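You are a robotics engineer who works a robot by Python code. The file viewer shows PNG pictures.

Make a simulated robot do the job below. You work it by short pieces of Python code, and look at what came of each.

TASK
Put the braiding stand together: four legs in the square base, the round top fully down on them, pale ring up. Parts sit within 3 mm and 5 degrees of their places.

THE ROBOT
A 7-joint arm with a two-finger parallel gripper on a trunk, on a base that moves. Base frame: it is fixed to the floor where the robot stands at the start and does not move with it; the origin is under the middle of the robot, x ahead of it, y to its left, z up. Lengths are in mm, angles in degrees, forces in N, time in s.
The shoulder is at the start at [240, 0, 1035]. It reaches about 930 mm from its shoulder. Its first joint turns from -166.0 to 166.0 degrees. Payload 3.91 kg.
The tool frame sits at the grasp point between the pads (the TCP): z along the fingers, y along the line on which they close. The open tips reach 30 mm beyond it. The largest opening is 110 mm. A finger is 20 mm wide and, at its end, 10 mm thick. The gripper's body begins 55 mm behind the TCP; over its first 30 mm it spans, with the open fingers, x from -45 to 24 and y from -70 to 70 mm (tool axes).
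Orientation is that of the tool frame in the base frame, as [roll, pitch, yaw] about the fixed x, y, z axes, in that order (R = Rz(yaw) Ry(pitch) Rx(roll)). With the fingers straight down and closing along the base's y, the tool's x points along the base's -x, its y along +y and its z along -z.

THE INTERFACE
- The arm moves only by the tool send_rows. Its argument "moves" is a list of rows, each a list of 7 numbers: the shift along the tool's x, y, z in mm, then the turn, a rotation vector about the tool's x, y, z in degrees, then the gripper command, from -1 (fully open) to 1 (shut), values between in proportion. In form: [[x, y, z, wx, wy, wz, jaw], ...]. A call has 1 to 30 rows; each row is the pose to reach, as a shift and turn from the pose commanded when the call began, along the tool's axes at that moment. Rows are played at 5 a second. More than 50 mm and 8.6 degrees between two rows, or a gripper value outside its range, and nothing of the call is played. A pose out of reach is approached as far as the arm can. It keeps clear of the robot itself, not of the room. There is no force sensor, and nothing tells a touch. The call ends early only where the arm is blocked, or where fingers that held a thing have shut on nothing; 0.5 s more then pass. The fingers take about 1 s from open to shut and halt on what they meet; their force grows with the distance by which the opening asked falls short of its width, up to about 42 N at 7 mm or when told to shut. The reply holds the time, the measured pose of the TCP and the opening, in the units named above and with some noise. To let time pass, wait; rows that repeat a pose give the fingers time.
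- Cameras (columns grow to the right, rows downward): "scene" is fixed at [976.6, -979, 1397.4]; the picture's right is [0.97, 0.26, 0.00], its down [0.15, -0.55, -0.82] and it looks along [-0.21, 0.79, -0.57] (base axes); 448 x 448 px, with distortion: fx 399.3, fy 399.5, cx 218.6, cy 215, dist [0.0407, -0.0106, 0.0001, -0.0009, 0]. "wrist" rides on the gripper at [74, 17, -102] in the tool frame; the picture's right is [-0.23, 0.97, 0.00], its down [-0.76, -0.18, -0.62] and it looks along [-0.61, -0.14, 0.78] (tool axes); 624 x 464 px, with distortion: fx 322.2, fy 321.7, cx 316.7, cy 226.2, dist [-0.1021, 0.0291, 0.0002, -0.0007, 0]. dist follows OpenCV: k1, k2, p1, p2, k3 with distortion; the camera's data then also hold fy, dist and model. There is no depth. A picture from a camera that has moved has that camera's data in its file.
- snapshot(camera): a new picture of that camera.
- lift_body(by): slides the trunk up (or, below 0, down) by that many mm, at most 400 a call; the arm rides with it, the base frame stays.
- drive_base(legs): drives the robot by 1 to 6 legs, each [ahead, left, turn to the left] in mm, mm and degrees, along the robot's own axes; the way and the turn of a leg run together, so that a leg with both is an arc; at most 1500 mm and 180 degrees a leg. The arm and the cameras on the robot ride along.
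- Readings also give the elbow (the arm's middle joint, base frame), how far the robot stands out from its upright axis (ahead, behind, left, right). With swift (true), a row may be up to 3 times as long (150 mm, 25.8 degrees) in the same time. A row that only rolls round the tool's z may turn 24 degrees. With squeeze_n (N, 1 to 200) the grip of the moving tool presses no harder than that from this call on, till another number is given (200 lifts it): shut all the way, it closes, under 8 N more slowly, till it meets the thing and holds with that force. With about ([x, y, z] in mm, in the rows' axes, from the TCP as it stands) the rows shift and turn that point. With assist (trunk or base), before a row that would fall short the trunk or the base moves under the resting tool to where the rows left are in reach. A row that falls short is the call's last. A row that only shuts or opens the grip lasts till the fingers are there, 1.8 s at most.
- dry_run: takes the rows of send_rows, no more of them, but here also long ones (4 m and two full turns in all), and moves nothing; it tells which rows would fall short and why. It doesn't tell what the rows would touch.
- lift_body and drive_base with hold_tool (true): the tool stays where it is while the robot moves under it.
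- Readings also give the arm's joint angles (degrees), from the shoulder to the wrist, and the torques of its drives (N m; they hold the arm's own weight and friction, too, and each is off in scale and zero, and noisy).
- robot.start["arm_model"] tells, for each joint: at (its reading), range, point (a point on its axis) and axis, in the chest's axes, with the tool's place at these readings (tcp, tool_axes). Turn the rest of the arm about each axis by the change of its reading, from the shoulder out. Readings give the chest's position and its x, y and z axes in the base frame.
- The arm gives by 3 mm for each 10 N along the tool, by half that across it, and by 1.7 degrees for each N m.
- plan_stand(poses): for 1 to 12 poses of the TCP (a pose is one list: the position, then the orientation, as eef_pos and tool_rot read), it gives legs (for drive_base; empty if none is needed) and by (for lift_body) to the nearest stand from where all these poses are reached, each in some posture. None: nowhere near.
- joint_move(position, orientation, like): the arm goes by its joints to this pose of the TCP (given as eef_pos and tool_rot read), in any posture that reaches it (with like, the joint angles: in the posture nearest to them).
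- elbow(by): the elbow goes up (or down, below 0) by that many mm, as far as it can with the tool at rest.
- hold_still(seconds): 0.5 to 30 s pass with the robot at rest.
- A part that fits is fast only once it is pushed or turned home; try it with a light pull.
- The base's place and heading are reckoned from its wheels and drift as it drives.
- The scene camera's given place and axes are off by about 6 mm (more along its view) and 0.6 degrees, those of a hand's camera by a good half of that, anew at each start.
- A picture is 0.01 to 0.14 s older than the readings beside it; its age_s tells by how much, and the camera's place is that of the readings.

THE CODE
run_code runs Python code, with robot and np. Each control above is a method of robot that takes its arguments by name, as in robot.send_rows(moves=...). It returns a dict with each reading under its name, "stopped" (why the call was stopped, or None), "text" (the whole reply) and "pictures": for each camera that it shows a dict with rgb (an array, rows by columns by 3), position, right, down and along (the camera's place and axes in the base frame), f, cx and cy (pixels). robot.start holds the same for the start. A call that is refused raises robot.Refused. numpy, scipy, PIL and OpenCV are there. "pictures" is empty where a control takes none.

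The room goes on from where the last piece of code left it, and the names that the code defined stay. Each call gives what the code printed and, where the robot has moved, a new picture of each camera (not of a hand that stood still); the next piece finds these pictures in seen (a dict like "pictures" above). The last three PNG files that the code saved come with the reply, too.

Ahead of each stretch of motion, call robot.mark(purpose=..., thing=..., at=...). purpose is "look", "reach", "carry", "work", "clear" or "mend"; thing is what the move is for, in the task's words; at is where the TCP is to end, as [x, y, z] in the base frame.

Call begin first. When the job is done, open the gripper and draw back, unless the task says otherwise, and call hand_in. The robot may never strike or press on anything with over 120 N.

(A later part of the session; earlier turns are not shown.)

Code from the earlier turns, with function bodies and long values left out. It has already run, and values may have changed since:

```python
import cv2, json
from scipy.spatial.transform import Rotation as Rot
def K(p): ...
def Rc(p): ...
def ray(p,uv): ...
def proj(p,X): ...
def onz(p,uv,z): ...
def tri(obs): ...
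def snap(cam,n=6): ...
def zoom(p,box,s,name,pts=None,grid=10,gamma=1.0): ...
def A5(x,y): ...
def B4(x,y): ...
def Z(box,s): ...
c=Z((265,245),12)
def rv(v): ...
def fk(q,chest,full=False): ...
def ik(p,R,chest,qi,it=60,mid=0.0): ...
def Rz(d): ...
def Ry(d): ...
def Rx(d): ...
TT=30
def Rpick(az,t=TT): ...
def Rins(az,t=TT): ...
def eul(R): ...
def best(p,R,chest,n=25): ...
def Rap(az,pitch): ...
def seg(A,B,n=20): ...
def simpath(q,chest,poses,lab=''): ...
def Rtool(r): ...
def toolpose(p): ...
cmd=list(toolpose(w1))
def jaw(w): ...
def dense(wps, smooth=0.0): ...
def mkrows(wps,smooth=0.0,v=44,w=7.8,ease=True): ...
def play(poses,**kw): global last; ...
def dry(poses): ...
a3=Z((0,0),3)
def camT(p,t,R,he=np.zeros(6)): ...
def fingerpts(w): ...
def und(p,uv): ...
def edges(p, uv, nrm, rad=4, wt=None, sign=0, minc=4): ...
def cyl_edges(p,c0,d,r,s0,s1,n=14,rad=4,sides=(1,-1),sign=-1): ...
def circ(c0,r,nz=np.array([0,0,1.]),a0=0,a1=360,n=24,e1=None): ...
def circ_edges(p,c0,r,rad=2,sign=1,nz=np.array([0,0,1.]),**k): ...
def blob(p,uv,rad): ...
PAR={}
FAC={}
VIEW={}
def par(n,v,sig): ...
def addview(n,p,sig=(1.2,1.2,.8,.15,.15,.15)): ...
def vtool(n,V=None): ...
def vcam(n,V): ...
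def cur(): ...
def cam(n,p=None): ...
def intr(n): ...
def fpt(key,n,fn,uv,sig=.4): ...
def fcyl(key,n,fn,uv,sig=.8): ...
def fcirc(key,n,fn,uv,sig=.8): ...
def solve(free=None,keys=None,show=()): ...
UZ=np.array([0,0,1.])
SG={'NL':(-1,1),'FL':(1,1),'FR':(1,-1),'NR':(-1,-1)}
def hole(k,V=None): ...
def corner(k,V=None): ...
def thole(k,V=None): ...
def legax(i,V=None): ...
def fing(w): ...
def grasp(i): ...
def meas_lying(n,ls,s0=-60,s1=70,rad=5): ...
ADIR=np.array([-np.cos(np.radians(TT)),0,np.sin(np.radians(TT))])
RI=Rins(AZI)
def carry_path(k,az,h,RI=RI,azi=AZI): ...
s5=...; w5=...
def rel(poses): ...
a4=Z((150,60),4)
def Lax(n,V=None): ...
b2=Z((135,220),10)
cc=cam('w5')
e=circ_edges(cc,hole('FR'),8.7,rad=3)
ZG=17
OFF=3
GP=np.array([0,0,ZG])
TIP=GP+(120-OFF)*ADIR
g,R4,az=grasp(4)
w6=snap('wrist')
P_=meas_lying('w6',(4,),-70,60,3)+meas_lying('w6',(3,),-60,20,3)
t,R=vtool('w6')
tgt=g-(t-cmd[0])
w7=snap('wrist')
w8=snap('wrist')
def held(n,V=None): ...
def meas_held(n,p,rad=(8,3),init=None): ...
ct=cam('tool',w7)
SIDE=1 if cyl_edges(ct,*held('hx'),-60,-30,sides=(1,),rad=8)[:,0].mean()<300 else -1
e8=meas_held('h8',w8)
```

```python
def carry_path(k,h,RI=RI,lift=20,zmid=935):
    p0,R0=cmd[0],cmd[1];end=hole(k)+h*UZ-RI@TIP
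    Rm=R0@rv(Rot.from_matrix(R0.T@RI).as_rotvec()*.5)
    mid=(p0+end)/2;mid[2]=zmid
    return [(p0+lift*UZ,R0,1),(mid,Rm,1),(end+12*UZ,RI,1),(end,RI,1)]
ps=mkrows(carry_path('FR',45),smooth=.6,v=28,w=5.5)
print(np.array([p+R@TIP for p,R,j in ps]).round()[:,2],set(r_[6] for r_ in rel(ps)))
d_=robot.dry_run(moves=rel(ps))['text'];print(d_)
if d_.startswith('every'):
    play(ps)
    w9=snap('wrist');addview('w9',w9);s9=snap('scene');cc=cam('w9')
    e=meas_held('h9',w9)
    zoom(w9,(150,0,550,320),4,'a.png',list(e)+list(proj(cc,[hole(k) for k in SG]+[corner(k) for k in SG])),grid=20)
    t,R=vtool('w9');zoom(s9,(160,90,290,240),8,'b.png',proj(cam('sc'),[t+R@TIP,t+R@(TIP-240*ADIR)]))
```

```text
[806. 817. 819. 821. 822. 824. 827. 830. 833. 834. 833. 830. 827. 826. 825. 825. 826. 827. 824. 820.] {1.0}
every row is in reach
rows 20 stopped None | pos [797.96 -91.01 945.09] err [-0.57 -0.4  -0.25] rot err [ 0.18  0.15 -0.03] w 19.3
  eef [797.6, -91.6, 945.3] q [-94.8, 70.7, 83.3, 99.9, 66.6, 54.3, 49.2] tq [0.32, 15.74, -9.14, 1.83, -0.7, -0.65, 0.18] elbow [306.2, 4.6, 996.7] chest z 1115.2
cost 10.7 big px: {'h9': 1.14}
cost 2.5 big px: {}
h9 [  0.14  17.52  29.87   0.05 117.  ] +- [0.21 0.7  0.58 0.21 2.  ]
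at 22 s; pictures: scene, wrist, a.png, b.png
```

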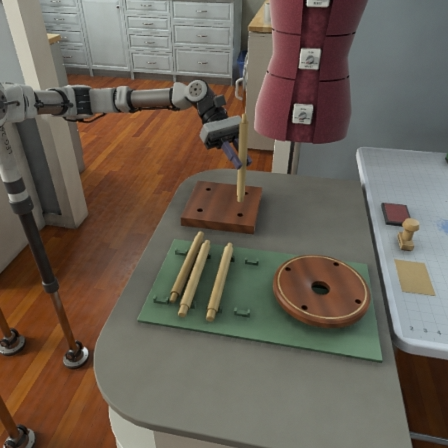

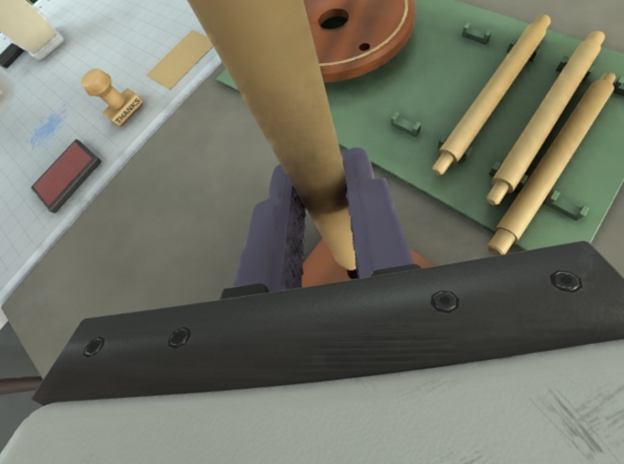

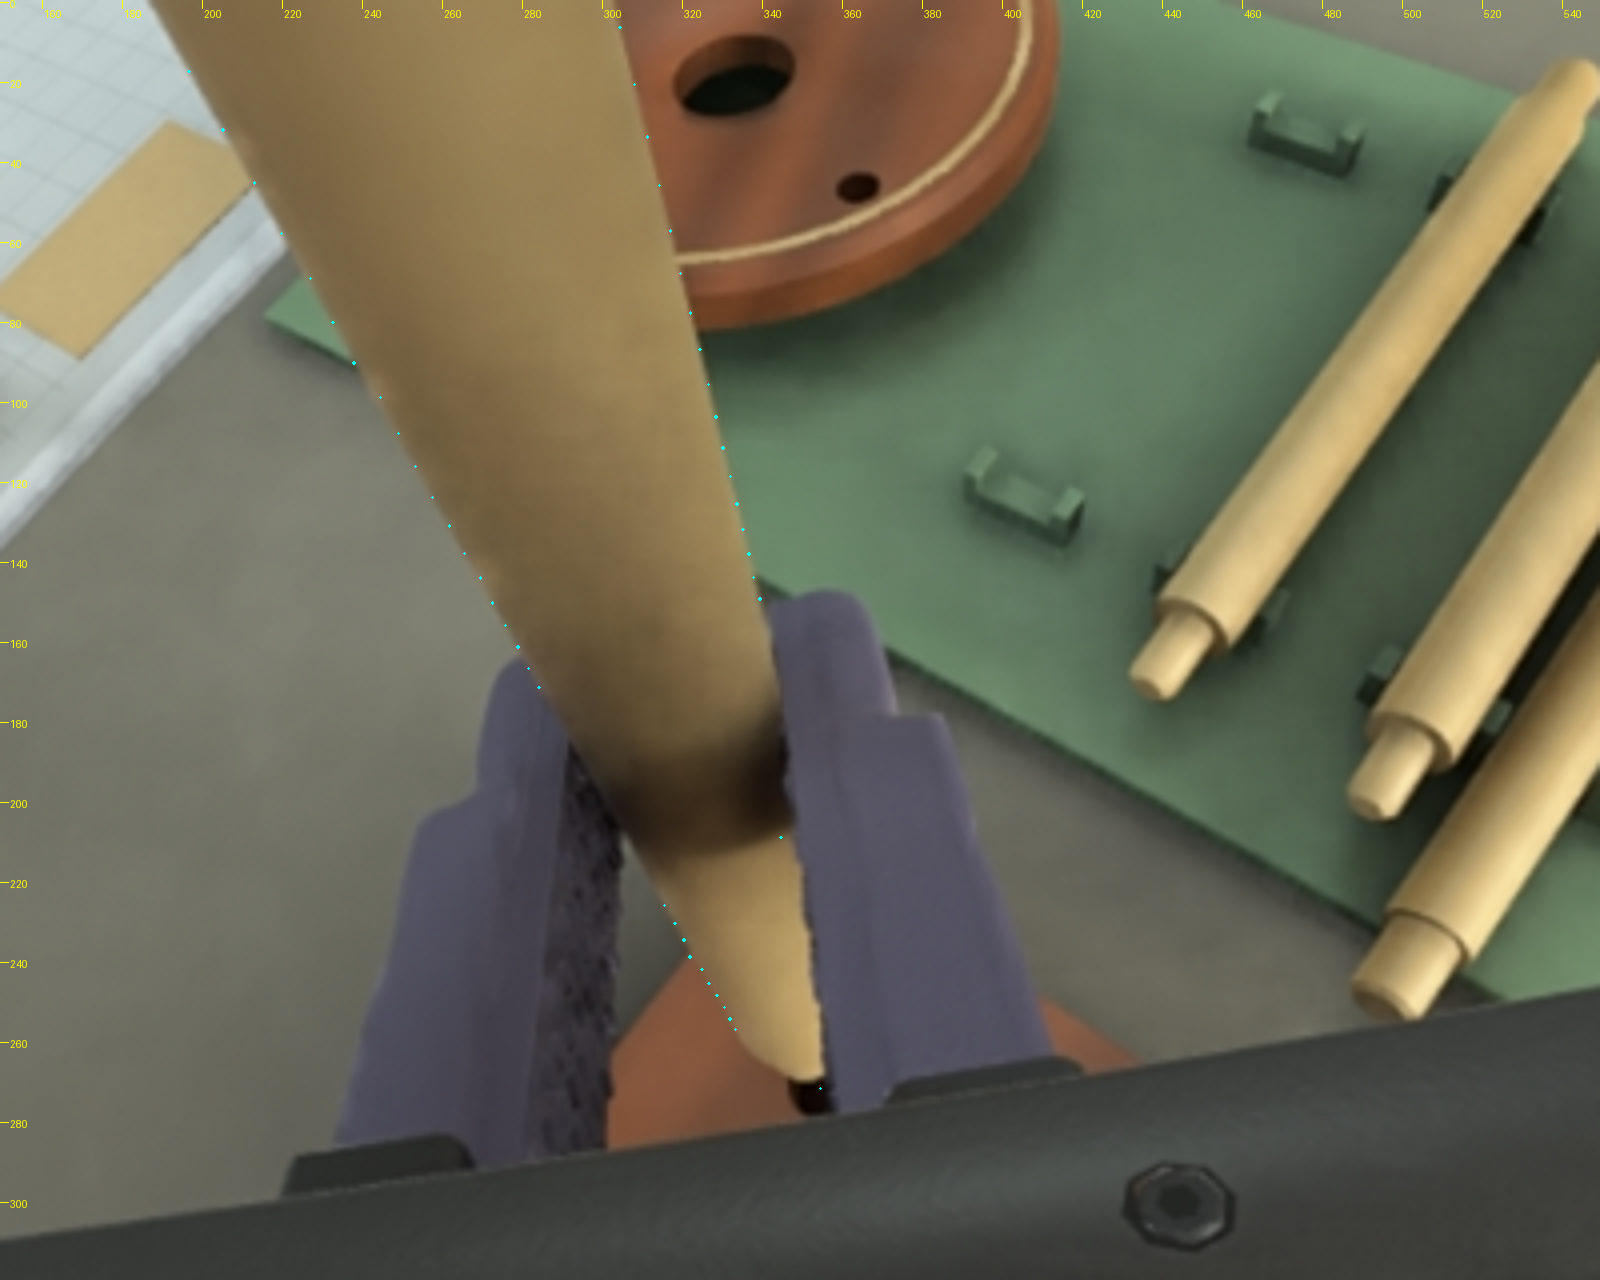

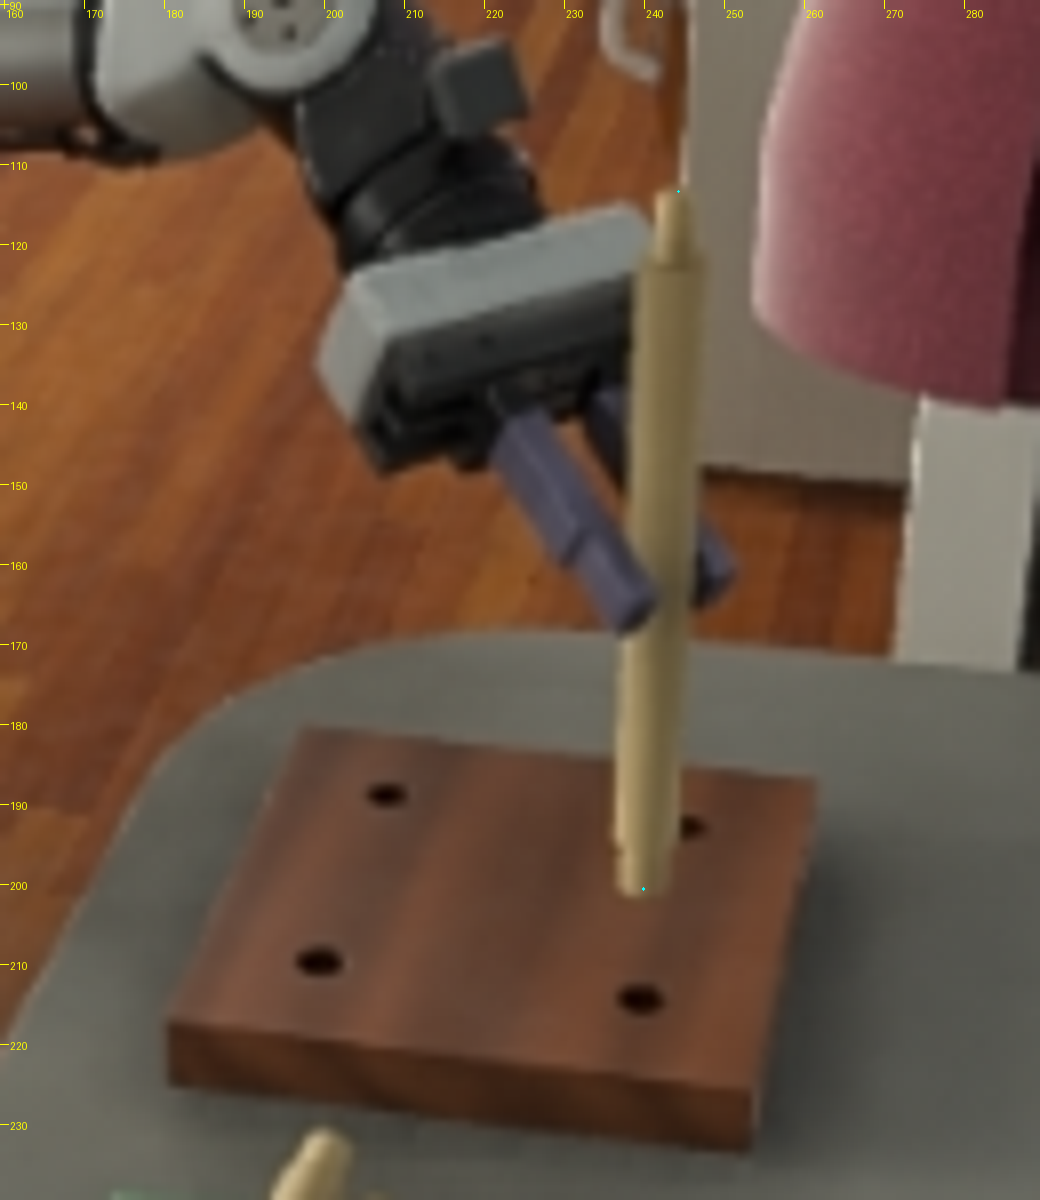

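```python
def fline(key,n,fn,uv,sig=.8):
    if len(uv)==0:return
    m=und(intr(n),uv);f=intr(n)['f']
    def res(V,C):
        o,R=C(n);A,B=fn(V);nn=np.cross(A-o,B-o)@R;return (m@nn)/np.linalg.norm(nn[:2])*f/sig
    FAC[key]=(res,sig)
def line_edges(p,A,B,n=20,rad=3,mask=None,sign=0,wt=None):
    X=A+np.outer(np.linspace(.03,.97,n),B-A);uv=proj(p,X);tn=proj(p,X+(B-A)*.001)-uv;tn/=np.linalg.norm(tn,axis=1)[:,None];nr=np.c_[-tn[:,1],tn[:,0]]
    ok=((X-p['position'])@p['along']>20)
    if mask is not None: ok&=vis(mask,uv)
    return edges(p,uv[ok],nr[ok],rad,minc=3)
def vis(mask,uv):
    u=np.round(np.clip(uv,-5,2000)).astype(int);ok=(u[:,0]>=0)&(u[:,0]<624)&(u[:,1]>=0)&(u[:,1]<464);o=np.zeros(len(u),bool);o[ok]=mask[u[ok,1],u[ok,0]]==0;return o
def mkmask(polys,d=4):
    m=np.zeros((464,624),np.uint8)
    for P_ in polys: cv2.fillPoly(m,[np.array(P_,np.int32)],1)
    return cv2.dilate(m,np.ones((2*d+1,2*d+1),np.uint8))
BODY=[(0,464),(35,400),(82,318),(300,288),(586,240),(624,272),(624,464)]
HOLD=[BODY,[(186,0),(304,0),(342,150),(366,147),(374,178),(386,180),(413,263),(422,266),(422,280),(358,280),(355,269),(345,268),(334,259),(306,210),(302,290),(220,300),(222,286),(233,283),(255,203),(268,197),(272,170),(279,163)]]
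MH=mkmask(HOLD);MH1=mkmask(HOLD,1)
ED=[('NL','FL'),('FL','FR'),('FR','NR'),('NR','NL')]
def meas_base(n,mask,rad=3,p=None,eds=ED,npt=40):
    cc=cam(n,p);P_=[]
    for k1,k2 in eds:
        e=line_edges(cc,corner(k1),corner(k2),npt,rad,mask);P_+=list(e);fline(n+k1+k2,n,lambda V,k1=k1,k2=k2:(corner(k1,V),corner(k2,V)),e,1.0)
    return P_
def wleg(vn,hn,V=None):
    V=V or cur();t,R=vtool(vn,V);c0,d,r=held(hn,V);return t+R@c0,R@d,r
def wtip(vn,hn,V=None,s=0):
    V=V or cur();c0,d,r=wleg(vn,hn,V);return c0+d*(V[hn][4]-s)
a9=Z((150,0),4);b9=Z((160,90),8)
for k in SG: FAC.pop('scc'+k,None)
PS=meas_base('sc',None,2,npt=16)
cc=cam('w9');P_=meas_base('w9',MH)
P_+=meas_lying('w9',(3,),-60,60,4)
for n in('L1','L2'): fcyl(n+'w9','w9',lambda V,n=n:Lax(n,V),cyl_edges(cc,*Lax(n),-60,60,rad=3),1.2)
fpt('w9t','w9',lambda V:thole('NL',V),blob(w9,a9(858,188),7),.4)
fpt('w9e3','w9',lambda V:legax(3,V)[0]+V['legL']*legax(3,V)[1],a9(1151,686),.5)
fpt('w9e2','w9',lambda V:Lax('L2',V)[0]+V['legL']*Lax('L2',V)[1],a9(1370,806),.5)
fpt('w9e1','w9',lambda V:Lax('L1',V)[0]+V['legL']*Lax('L1',V)[1],a9(1383,1004),.5)
par('m3',[1135,-189],30)
fpt('w9m3','w9',lambda V:np.r_[V['m3'],V['matz']],a9(264,315),.7);fpt('scm3','sc',lambda V:np.r_[V['m3'],V['matz']],c(1226,228),.6)
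fpt('w6tNL','w6',lambda V:thole('NL',V),a3(593,711),.6);fpt('w6tFL','w6',lambda V:thole('FL',V),a3(318,825),.6);fpt('w6NR','w6',lambda V:hole('NR',V),a3(1493,727),.6)
# the leg as gripped in its cradle ties the distance to the tip
FAC['tie7']=(lambda V,C:(wtip('w7','h7',V)-(legax(4,V)[0]+V['legL']*legax(4,V)[1]))/np.array([1.5,.5,.5]),0)
FAC['tie9']=(lambda V,C:(V['h9']-V['h7'])/np.array([.1,.5,.3,.1,.4]),0)
cs=cam('sc',s9)
e=np.vstack([cyl_edges(cs,*wleg('w9','h9'),30,88,n=14,rad=2,sign=0),cyl_edges(cs,*wleg('w9','h9'),-95,-40,n=10,rad=2,sign=0)]);PS+=list(e)
fcyl('s9leg','sc',lambda V:wleg('w9','h9',V),e,.6)
fpt('s9top','sc',lambda V:wtip('w9','h9',V,2*V['legL'][0]),b9(673,192),.5)
solve(show=['he','sc','base','legz','legL','h9','vw9','L1','L2','matz','top'])
cc=cam('w9');c0,d,r_=wleg('w9','h9');print('tip-hole',wtip('w9','h9')-hole('FR'),'axis',d*100)
t,R=vtool('w9');print('true-cmd',t-cmd[0],np.degrees(Rot.from_matrix(R@cmd[1].T).as_rotvec()))
zoom(w9,(320,240,380,290),22,'a.png',list(proj(cc,circ(hole('FR'),8.2)))+list(proj(cc,circ(wtip('w9','h9',s=2),8,d)))+list(proj(cc,circ(wtip('w9','h9',s=20.5),10.5,d))),gamma=.7)
zoom(s9,(170,100,280,230),9,'b.png',PS);zoom(w9,(280,0,624,300),4,'c.png',P_)
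```

```text
cost 78.1 big px: {'f80': 0.66, 'scm1': 0.62, 'scleg1': 0.61, 'w0leg2': 0.58, 'w1leg2': 0.6, 'w3NR': 0.66, 'L2sc': 0.53, 'L2e': 0.7, 'scNRNL': 0.59, 'L1w9': 0.45, 'L2w9': 1.04, 'w9e2': 2.17}
  he [-2.85 -2.92  2.84  0.04 -0.18 -0.02] +- [0.48 0.29 0.79 0.1  0.1  0.08]
  sc [ 1.54  4.48  3.72 -0.47 -0.45 -0.03] +- [2.51 2.36 2.5  0.12 0.14 0.12]
  base [750.96 -48.25 774.27   3.75 112.08  99.79   8.7 ] +- [0.71 1.01 0.71 0.17 0.4  0.35 2.  ]
  legz [771.28  10.55] +- [0.58 0.04]
  legL [119.8] +- [0.5]
  h9 [  0.18  17.81  29.81  -0.05 116.71] +- [0.15 0.63 0.21 0.13 1.05]
  vw9 [-0.07  0.53 -0.23  0.13 -0.06 -0.01] +- [0.71 0.91 0.64 0.13 0.12 0.11]
  L1 [ 732.04 -313.74  763.64   92.12    0.04] +- [0.54 0.98 1.02 0.17 0.29]
  L2 [ 764.14 -347.44  772.06   93.03   -0.04] +- [0.54 1.05 0.46 0.21 0.1 ]
  matz [751.86] +- [0.95]
  top [1035.74 -330.65  792.72   23.58    6.3    90.     19.  ] +- [0.92 0.85 0.67 0.2  2.   5.   3.  ]
tip-hole [-1.56  0.78 44.9 ] axis [  -0.34    0.82 -100.  ]
true-cmd [-0.64  0.13 -0.48] [ 0.31  0.09 -0.04]
at 22 s; pictures: a.png, b.png, c.png
```

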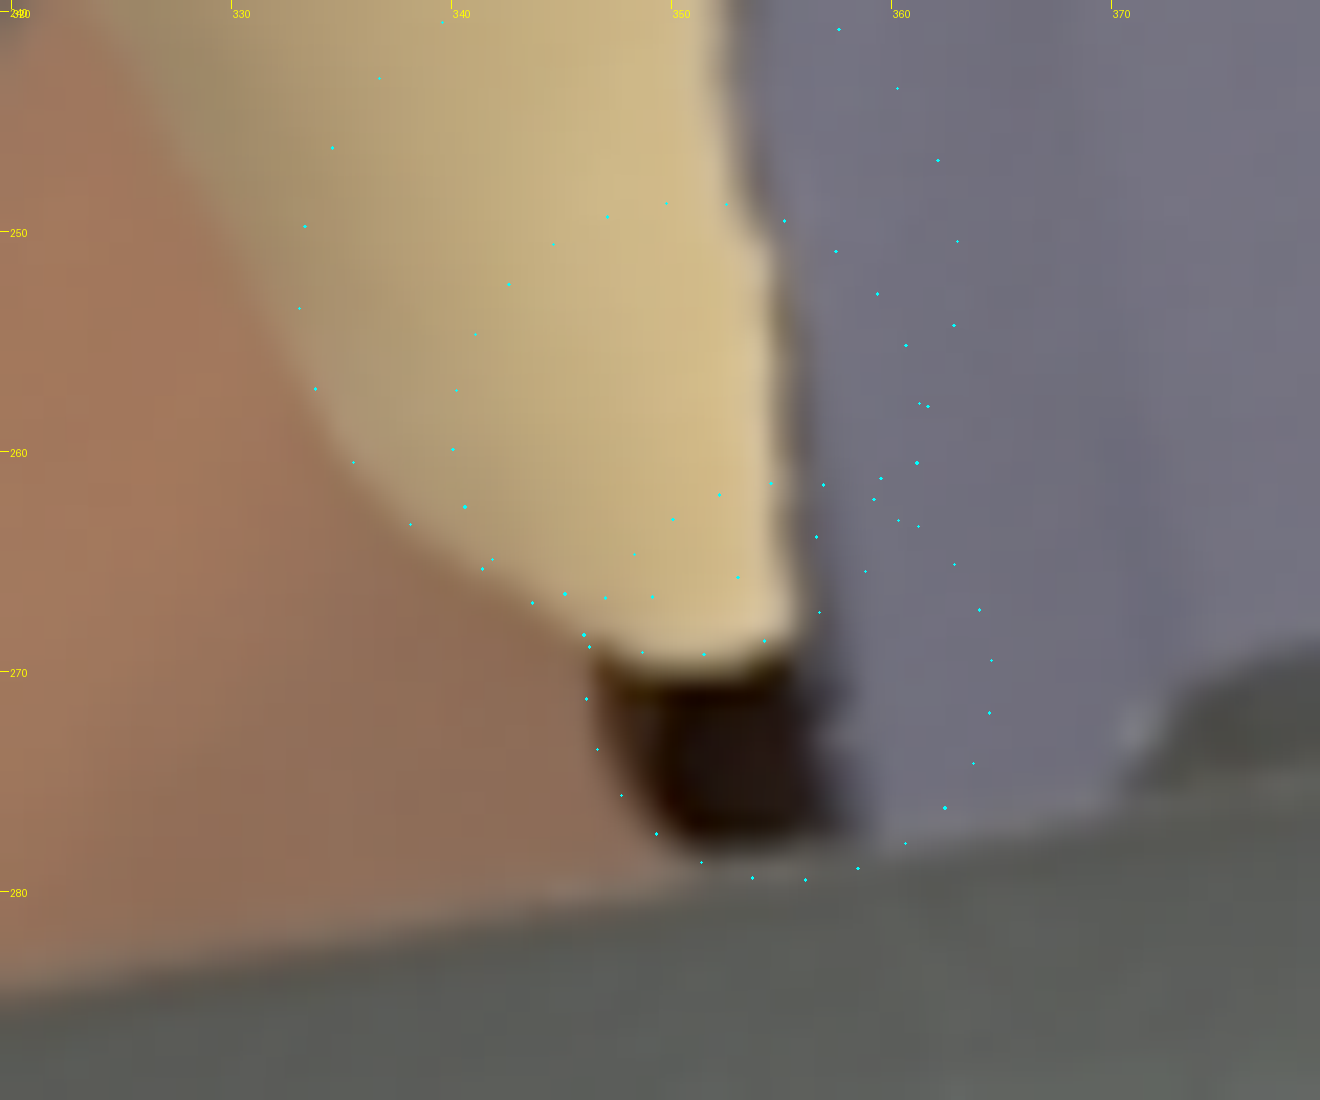

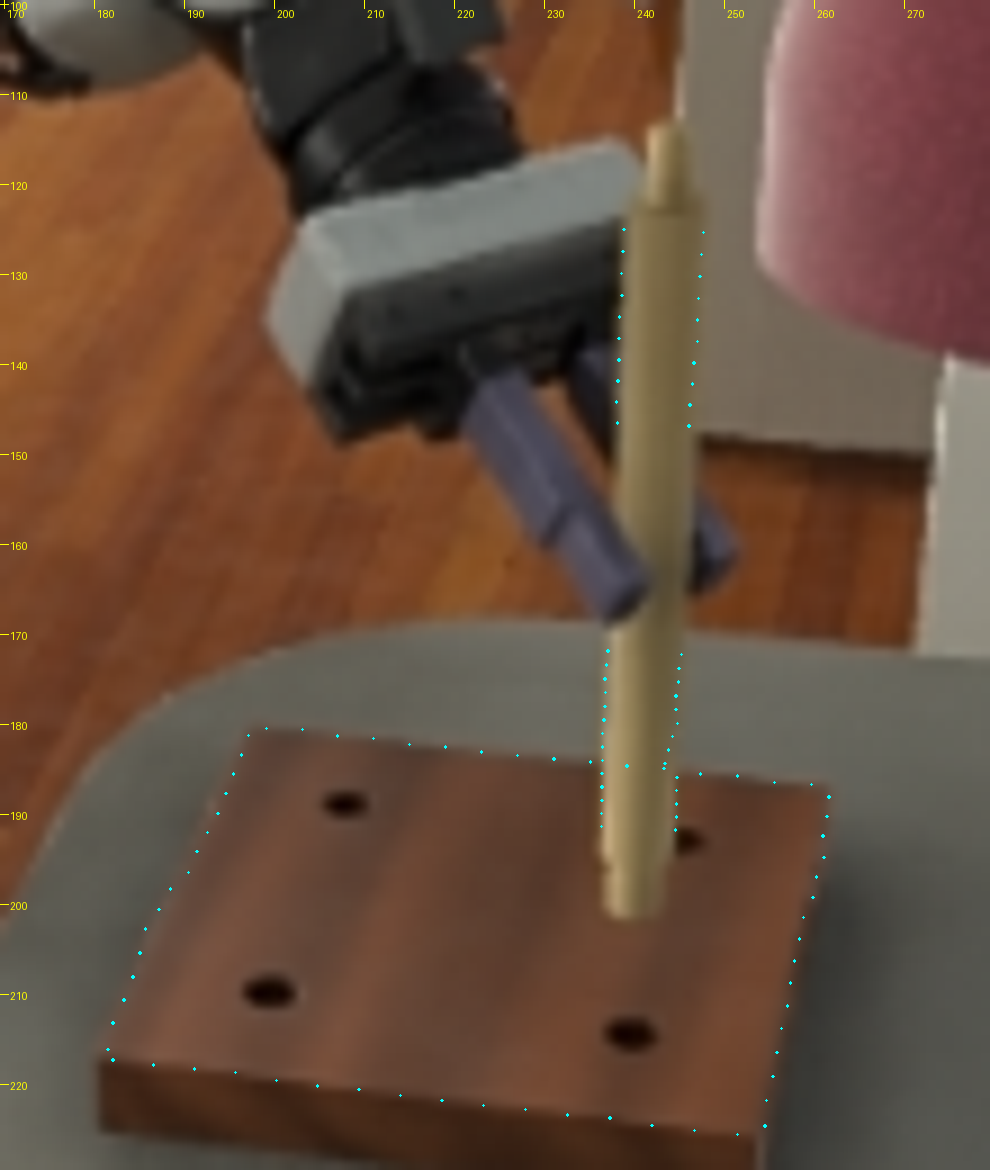

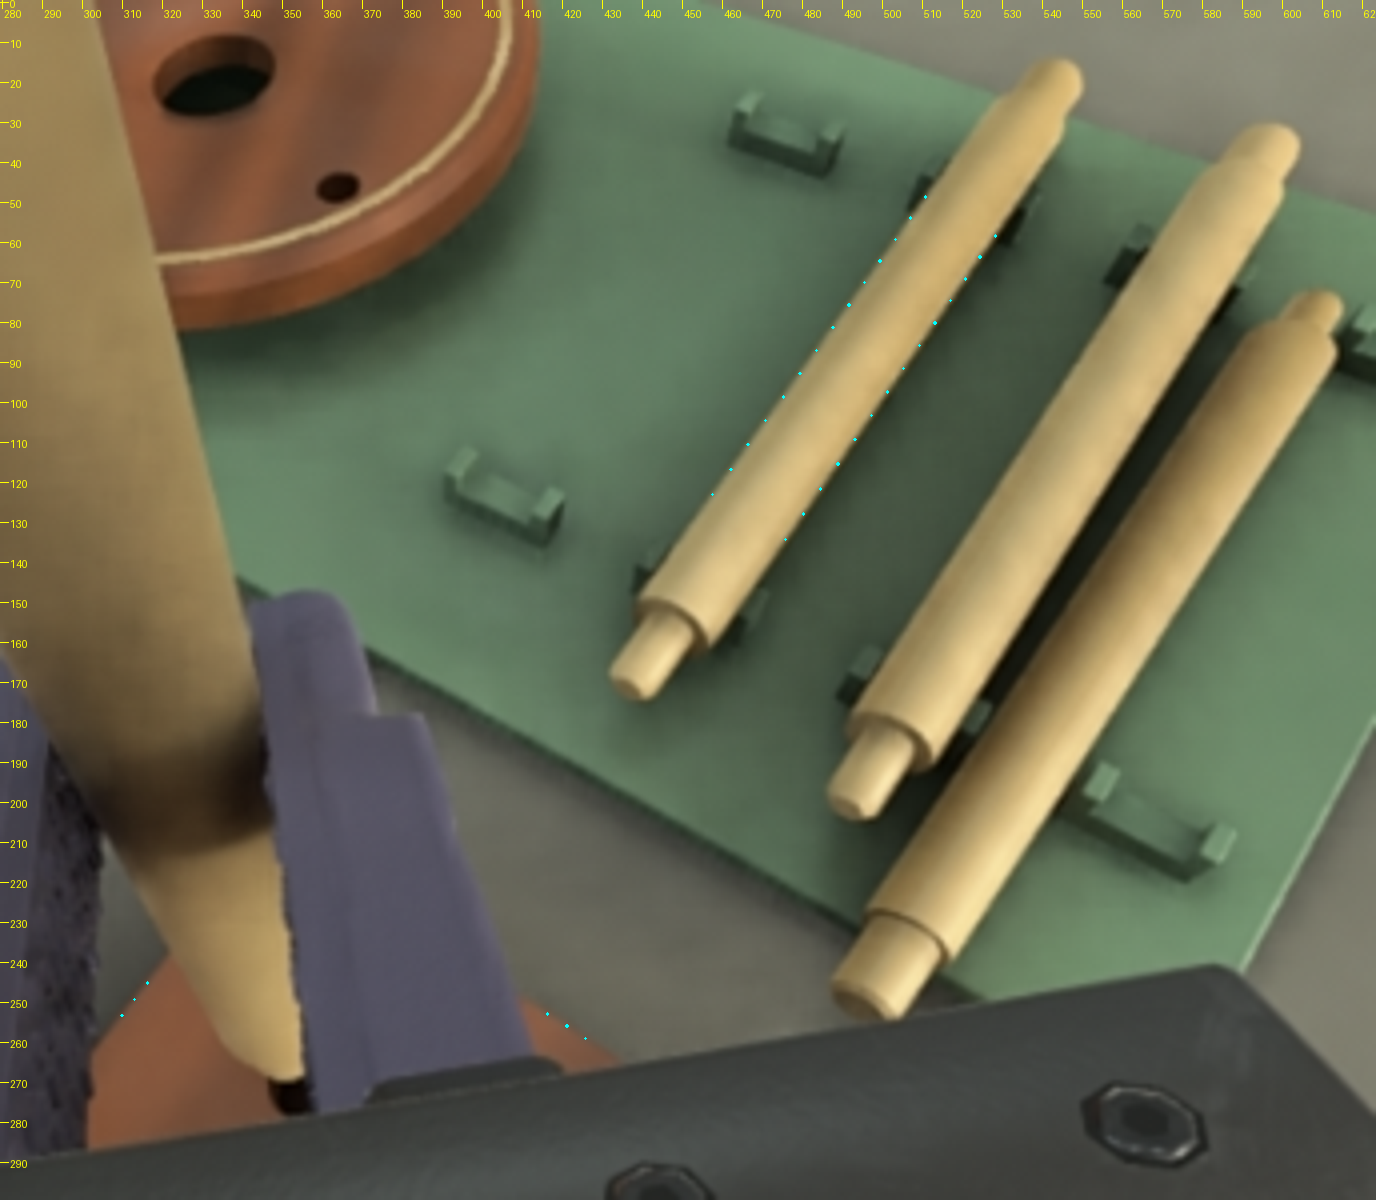

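```python
for k in('L2sc','L2w5','L2e','L1w5'):FAC.pop(k)
fcyl('L2sc','sc',lambda V:Lax('L2',V),cyl_edges(cam('sc',s9),*Lax('L2'),-60,60,rad=2.5),1.2)
def tipfac(hn,p):
    ct=cam('tool',p);c0,d,_=held(hn);L=PAR[hn]['v'][4];P_=[]
    for s,r_,box in[(2,8.,(346,354.,266,275)),(20.5,10.5,(333,342,257,270))]:
        e=circ_edges(ct,c0+d*(L-s),r_,2.5,0,d,n=60,e1=np.array([0,1.,0]));e=e[(e[:,0]>box[0])&(e[:,0]<box[1])&(e[:,1]>box[2])&(e[:,1]<box[3])];P_+=list(e)
        fcirc(hn+'tip%d'%s,'tool',lambda V,s=s,r_=r_:(held(hn,V)[0]+held(hn,V)[1]*(V[hn][4]-s),held(hn,V)[1],r_),e,.7)
    return P_
tipfac('h9',w9);solve(show=['base','h9','L2'])
def align(vn,hn,k,h):
    # commanded pose that puts the leg upright with its tip h above hole k
    c0,d,_=wleg(vn,hn);tip=wtip(vn,hn);t,R=vtool(vn);dR=rv(np.cross(d,-UZ))
    print('tip-hole',tip-hole(k),'lean deg',np.degrees(d[:2]))
    return cmd[0]+(hole(k)+h*UZ-dR@(tip-t))-t,dR@cmd[1]
p,R=align('w9','h9','FR',6)
play(mkrows([(p,R,1)],v=22))
def look_leg(vn,hn,k,extra=True):
    w=snap('wrist');s=snap('scene');addview(vn,w);keys0=set(FAC);globals()[vn]=w;globals()['s'+vn[1:]]=s
    for rad in(4,2):
        meas_base(vn,MH,rad,npt=80)
        if extra: extra(vn,rad) if callable(extra) else None
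        cs=cam('sc',s);e=np.vstack([cyl_edges(cs,*wleg(vn,hn),30,88,n=14,rad=2,sign=0),cyl_edges(cs,*wleg(vn,hn),-95,-40,n=10,rad=2,sign=0)])
        fcyl(vn+'sleg','sc',lambda V:wleg(vn,hn,V),e,.6)
        solve(['v'+vn],[x for x in FAC if x not in keys0])
    cc=cam(vn);c0,d,_=wleg(vn,hn);print('tip-hole',wtip(vn,hn)-hole(k),'lean deg',np.degrees(d[:2]),'v',PAR['v'+vn]['v'])
    zoom(w,(300,220,400,295),13,'a.png',list(proj(cc,circ(hole(k),8.2,n=40)))+list(proj(cc,circ(wtip(vn,hn,s=2),8,d,n=12))),gamma=.7)
    zoom(s,(170,100,280,230),9,'b.png',list(e)+list(proj(cs,[hole(q) for q in SG]+[corner(q) for q in SG])))
def ex3(vn,rad):
    meas_lying(vn,(3,),-50,60,rad);u=proj(cam(vn),thole('NL'))
    if vis(MH,u)[0] and u[0,1]>12: fpt(vn+'t',vn,lambda V:thole('NL',V),blob(VIEW[vn][0],u[0],8),.4)
look_leg('w10','h9','FR',ex3)
```

```text
cost 53.7 big px: {'f80': 0.67, 'scm1': 0.66, 'scleg1': 0.58, 'w0leg2': 0.58, 'w1leg2': 0.59, 'w3NR': 0.63, 'scNRNL': 0.59}
  base [750.73 -48.46 774.7    3.75 112.    99.74   8.7 ] +- [0.71 1.02 0.76 0.17 0.4  0.36 2.  ]
  h9 [  0.21  17.37  29.79  -0.01 116.93] +- [0.14 0.63 0.15 0.12 0.95]
  L2 [ 762.96 -348.64  771.84   93.67   -0.  ] +- [0.57 1.09 0.49 0.21 0.1 ]
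tip-hole [-1.7   0.95 44.54] lean deg [-0.23  0.42]
rows 2 stopped None | pos [799.21 -90.53 906.62] err [-0.51  0.1  -0.07] rot err [0.22 0.17 0.03] w 19.3
  eef [799.4, -90.9, 906.0] q [-94.9, 67.2, 85.8, 98.2, 67.9, 53.3, 52.7] tq [0.66, 15.82, -8.66, 2.34, -0.65, -0.63, 0.18] elbow [306.8, 0.8, 977.2] chest z 1115.2
cost 9.2 big px: {}
cost 7.2 big px: {}
tip-hole [ 0.75 -0.77  5.9 ] lean deg [-0.15 -0.04] v [ 0.92 -0.75 -0.44  0.02  0.05 -0.15]
at 22 s; pictures: scene, wrist, a.png, b.png
```

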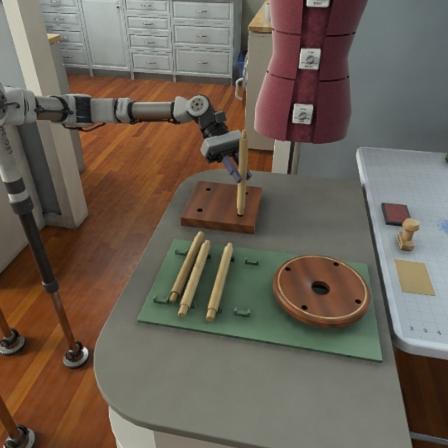

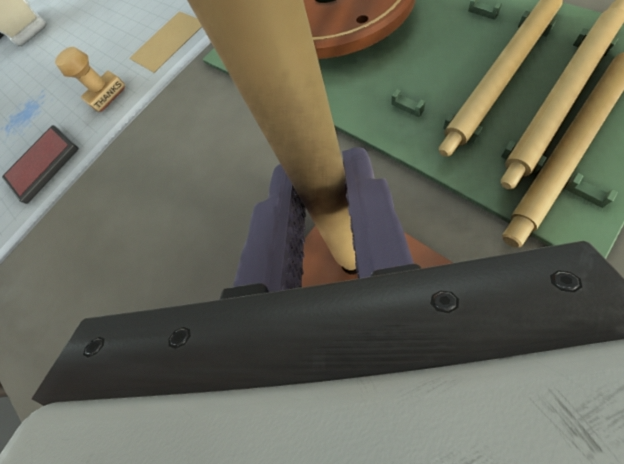

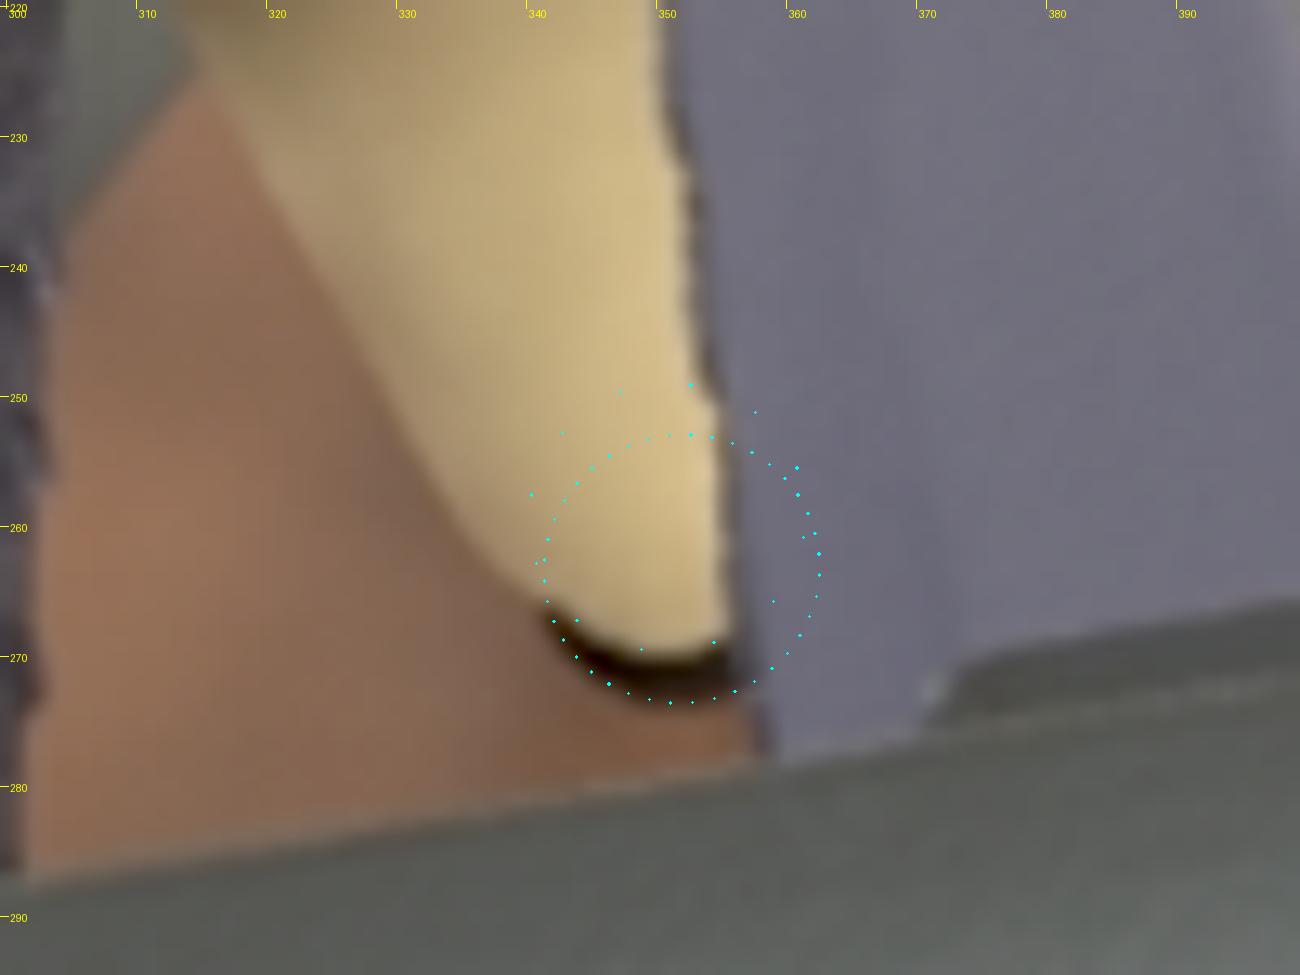

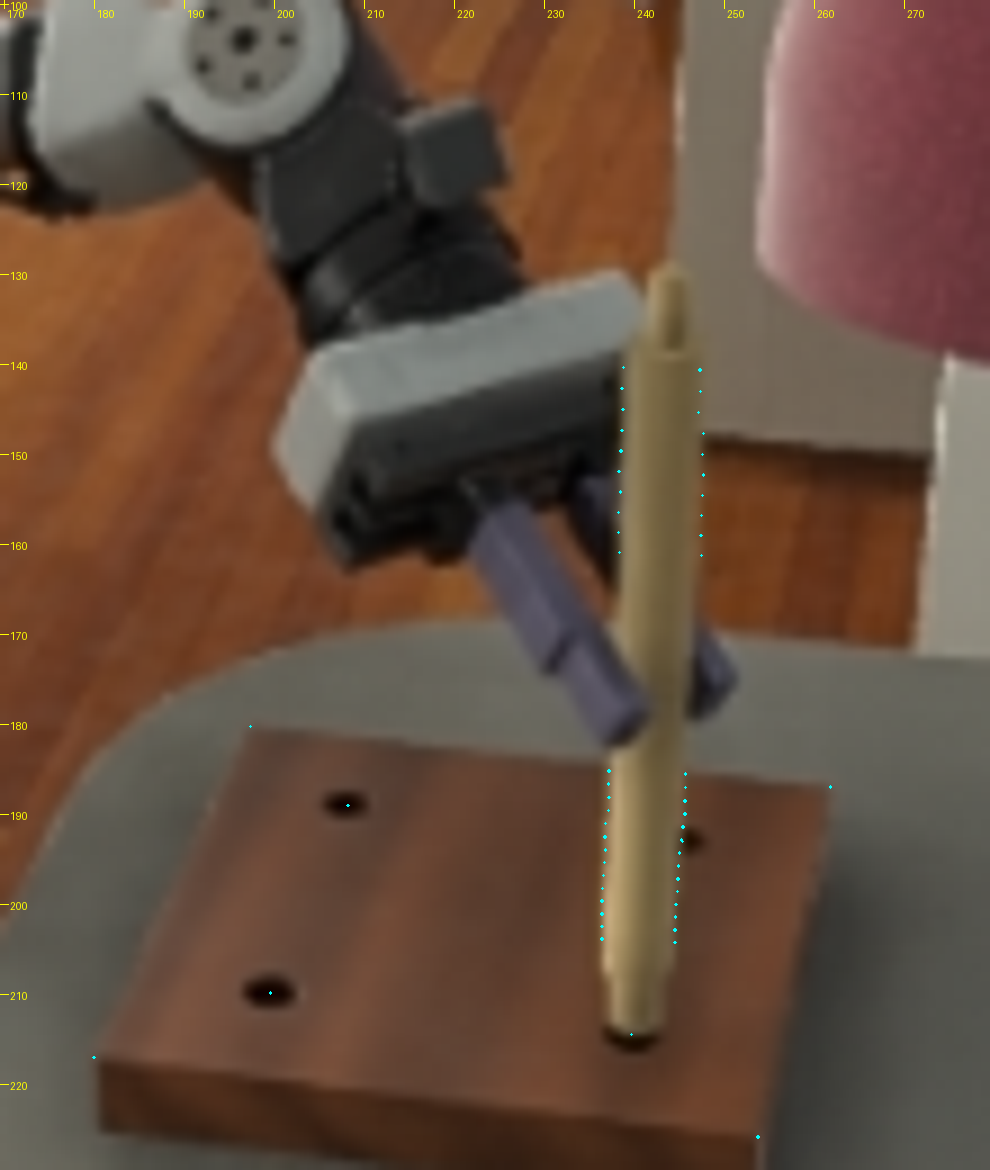

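```python
def force(r1,r0):
    pp,RR,ps_,axs=fk(r1['joint angles'],r1['chest position'],True);pt=pp+RR@GP
    J=np.cross(axs,(pt-ps_)/1000);dt=np.array(r1['joint torques'])-r0['joint torques'];W=1/np.array([.5,.5,.4,.4,.12,.12,.1])
    return -np.linalg.lstsq(J*W[:,None],dt*W,rcond=None)[0]
rfree=last
p,R=align('w10','h9','FR',0)
robot.mark(purpose='work',thing='fourth leg into the square base',at=list(map(float,p-21*UZ)))
play([(p+h*UZ,R,1) for h in(3,0,-3,-7,-12,-17,-21)]);print('F on hand',force(last,rfree))
look_leg('w11','h9','FR',ex3);e=meas_held('h11',w11,(4,2),PAR['h9']['v'])
```

```text
tip-hole [ 0.75 -0.77  5.9 ] lean deg [-0.15 -0.04]
rows 7 stopped None | pos [798.83 -90.83 881.16] err [ 0.18 -0.88  1.39] rot err [ 0.3   0.44 -0.01] w 19.3
  eef [799.5, -90.9, 880.3] q [-95.3, 65.0, 87.4, 96.9, 68.7, 52.8, 55.2] tq [-0.02, 13.98, -7.07, 2.2, -0.43, -0.45, 0.24] elbow [304.1, -5.5, 963.4] chest z 1115.2
F on hand [-0.37  0.47  2.7 ]
cost 5.6 big px: {}
cost 5.6 big px: {}
tip-hole [ -0.53   0.18 -19.48] lean deg [-0.27  0.1 ] v [ 0.28  0.19 -0.32  0.04  0.04 -0.08]
cost 0.8 big px: {}
cost 0.8 big px: {}
h11 [  0.15  17.54  29.87  -0.05 116.93] +- [0.21 0.7  0.58 0.21 2.  ]
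at 24 s; pictures: scene, wrist, a.png, b.png
```

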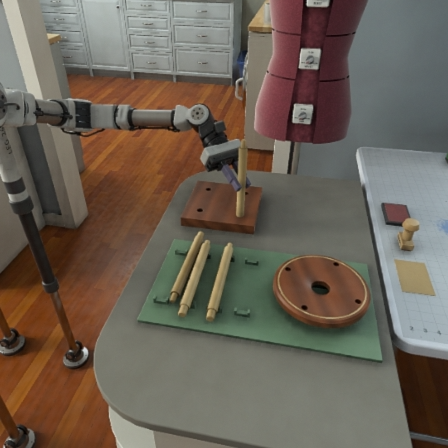

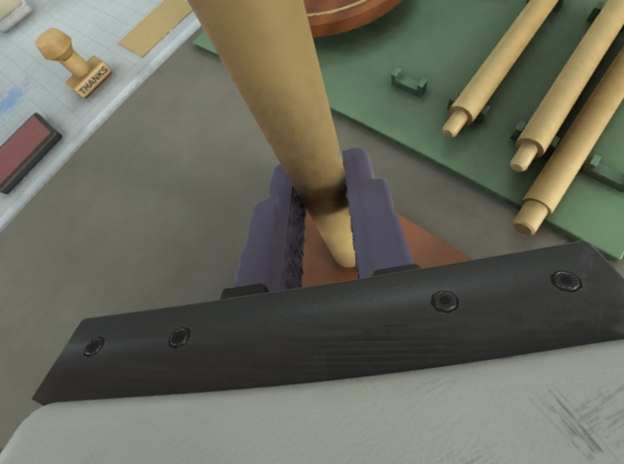

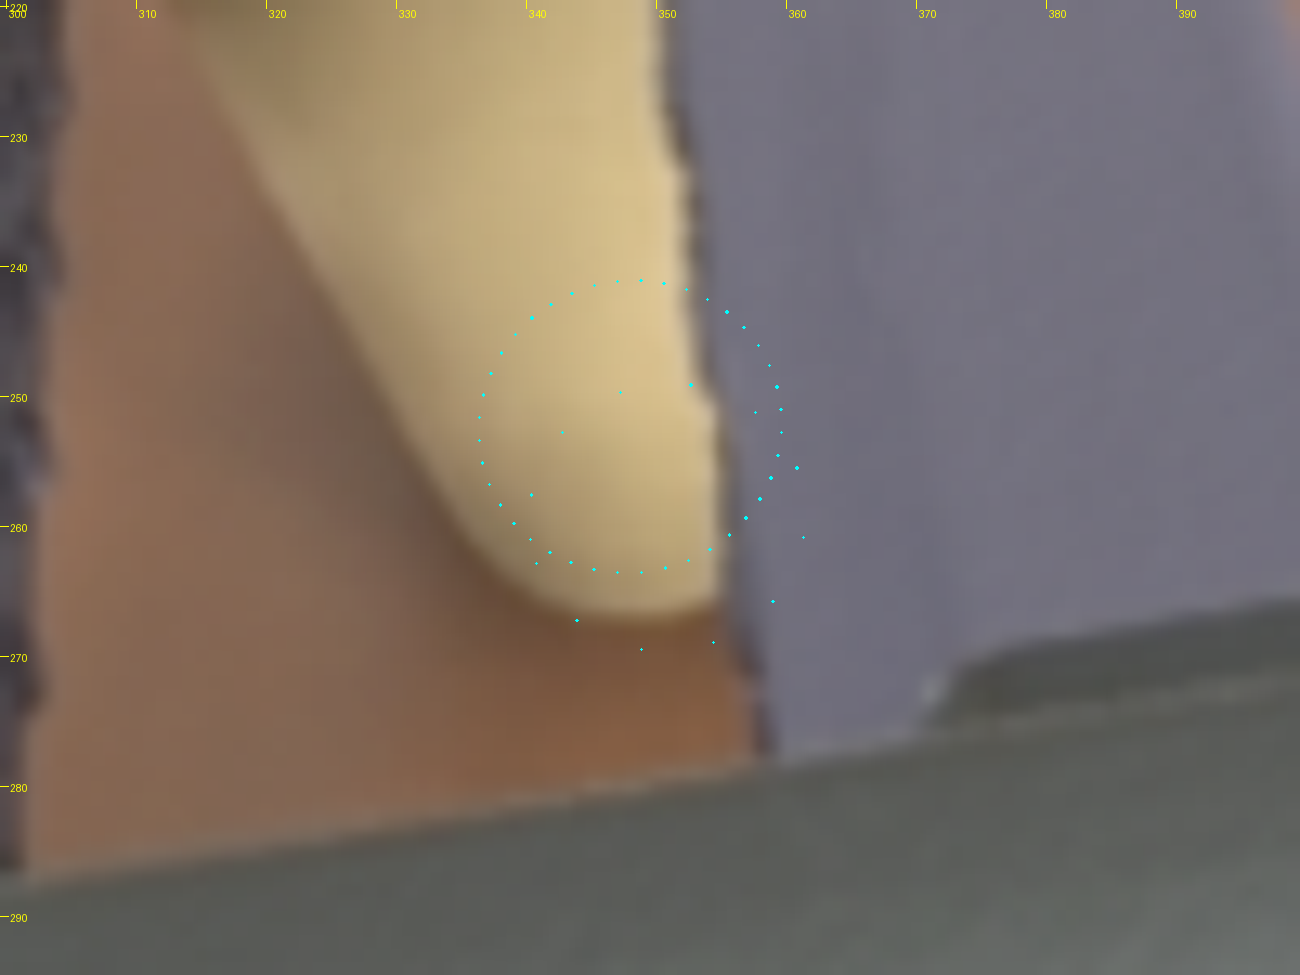

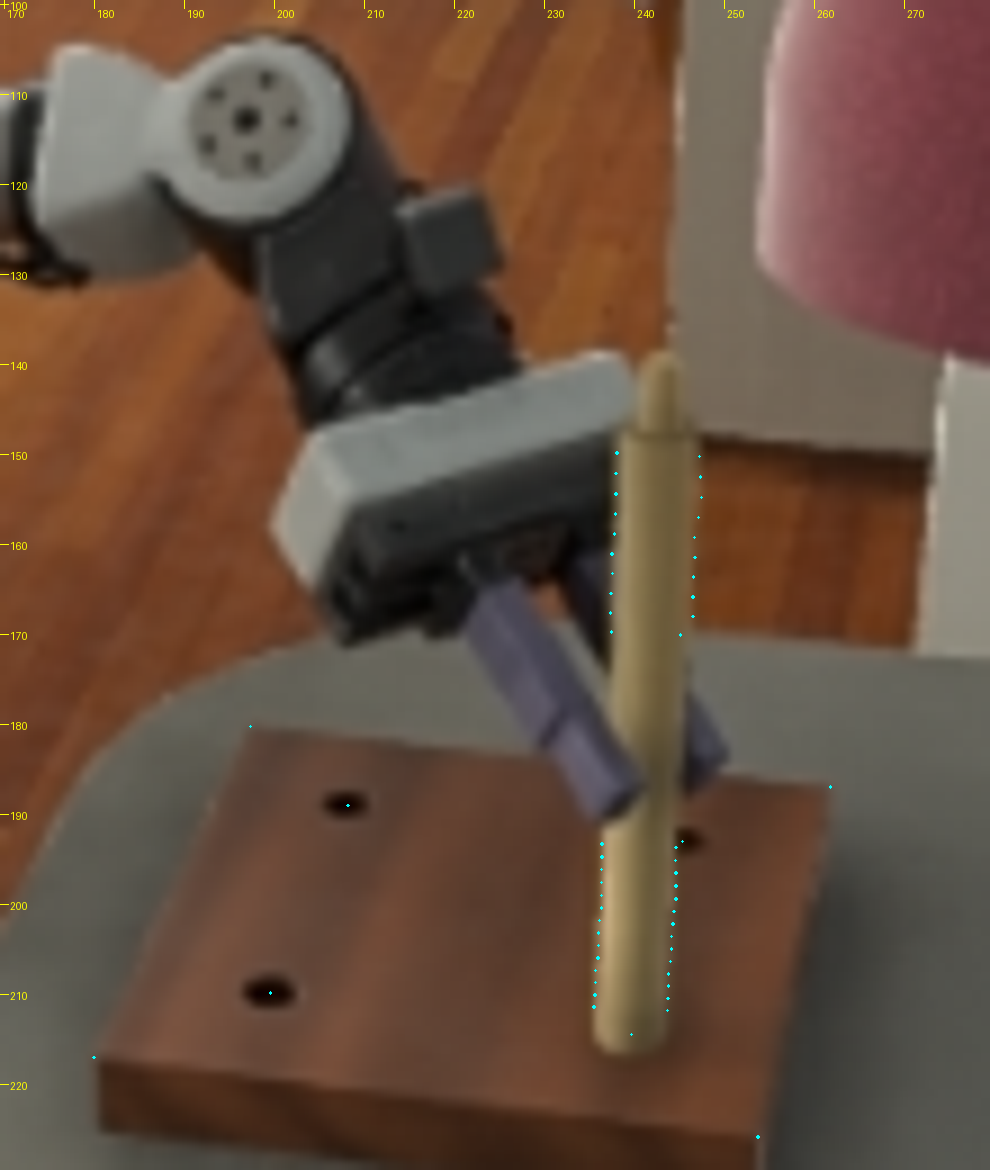

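```python
play([(p+h*UZ,R,1) for h in(-23,-25,-26.5)]);print('F on hand',force(last,rfree))
look_leg('w12','h9','FR',ex3);e=meas_held('h12',w12,(4,2),PAR['h9']['v'])
```

```text
rows 3 stopped None | pos [797.59 -89.18 881.43] err [-1.06  0.77  7.16] rot err [-0.28 -0.19 -0.01] w 19.3
  eef [797.8, -90.9, 879.5] q [-95.5, 64.4, 87.3, 96.7, 68.4, 52.8, 56.1] tq [0.42, 12.19, -2.15, -1.24, 1.3, 0.7, 0.32] elbow [304.3, -5.9, 963.7] chest z 1114.7
F on hand [-1.25 -0.63 14.77]
cost 4.7 big px: {}
cost 4.6 big px: {}
tip-hole [ -0.41   0.16 -19.01] lean deg [ 0.34 -0.48] v [ 0.31 -0.22 -0.34  0.03  0.07 -0.07]
cost 0.6 big px: {}
cost 0.6 big px: {}
h12 [  0.16  17.52  29.93  -0.04 116.93] +- [0.21 0.7  0.58 0.21 2.  ]
at 25 s; pictures: scene, wrist, a.png, b.png
```

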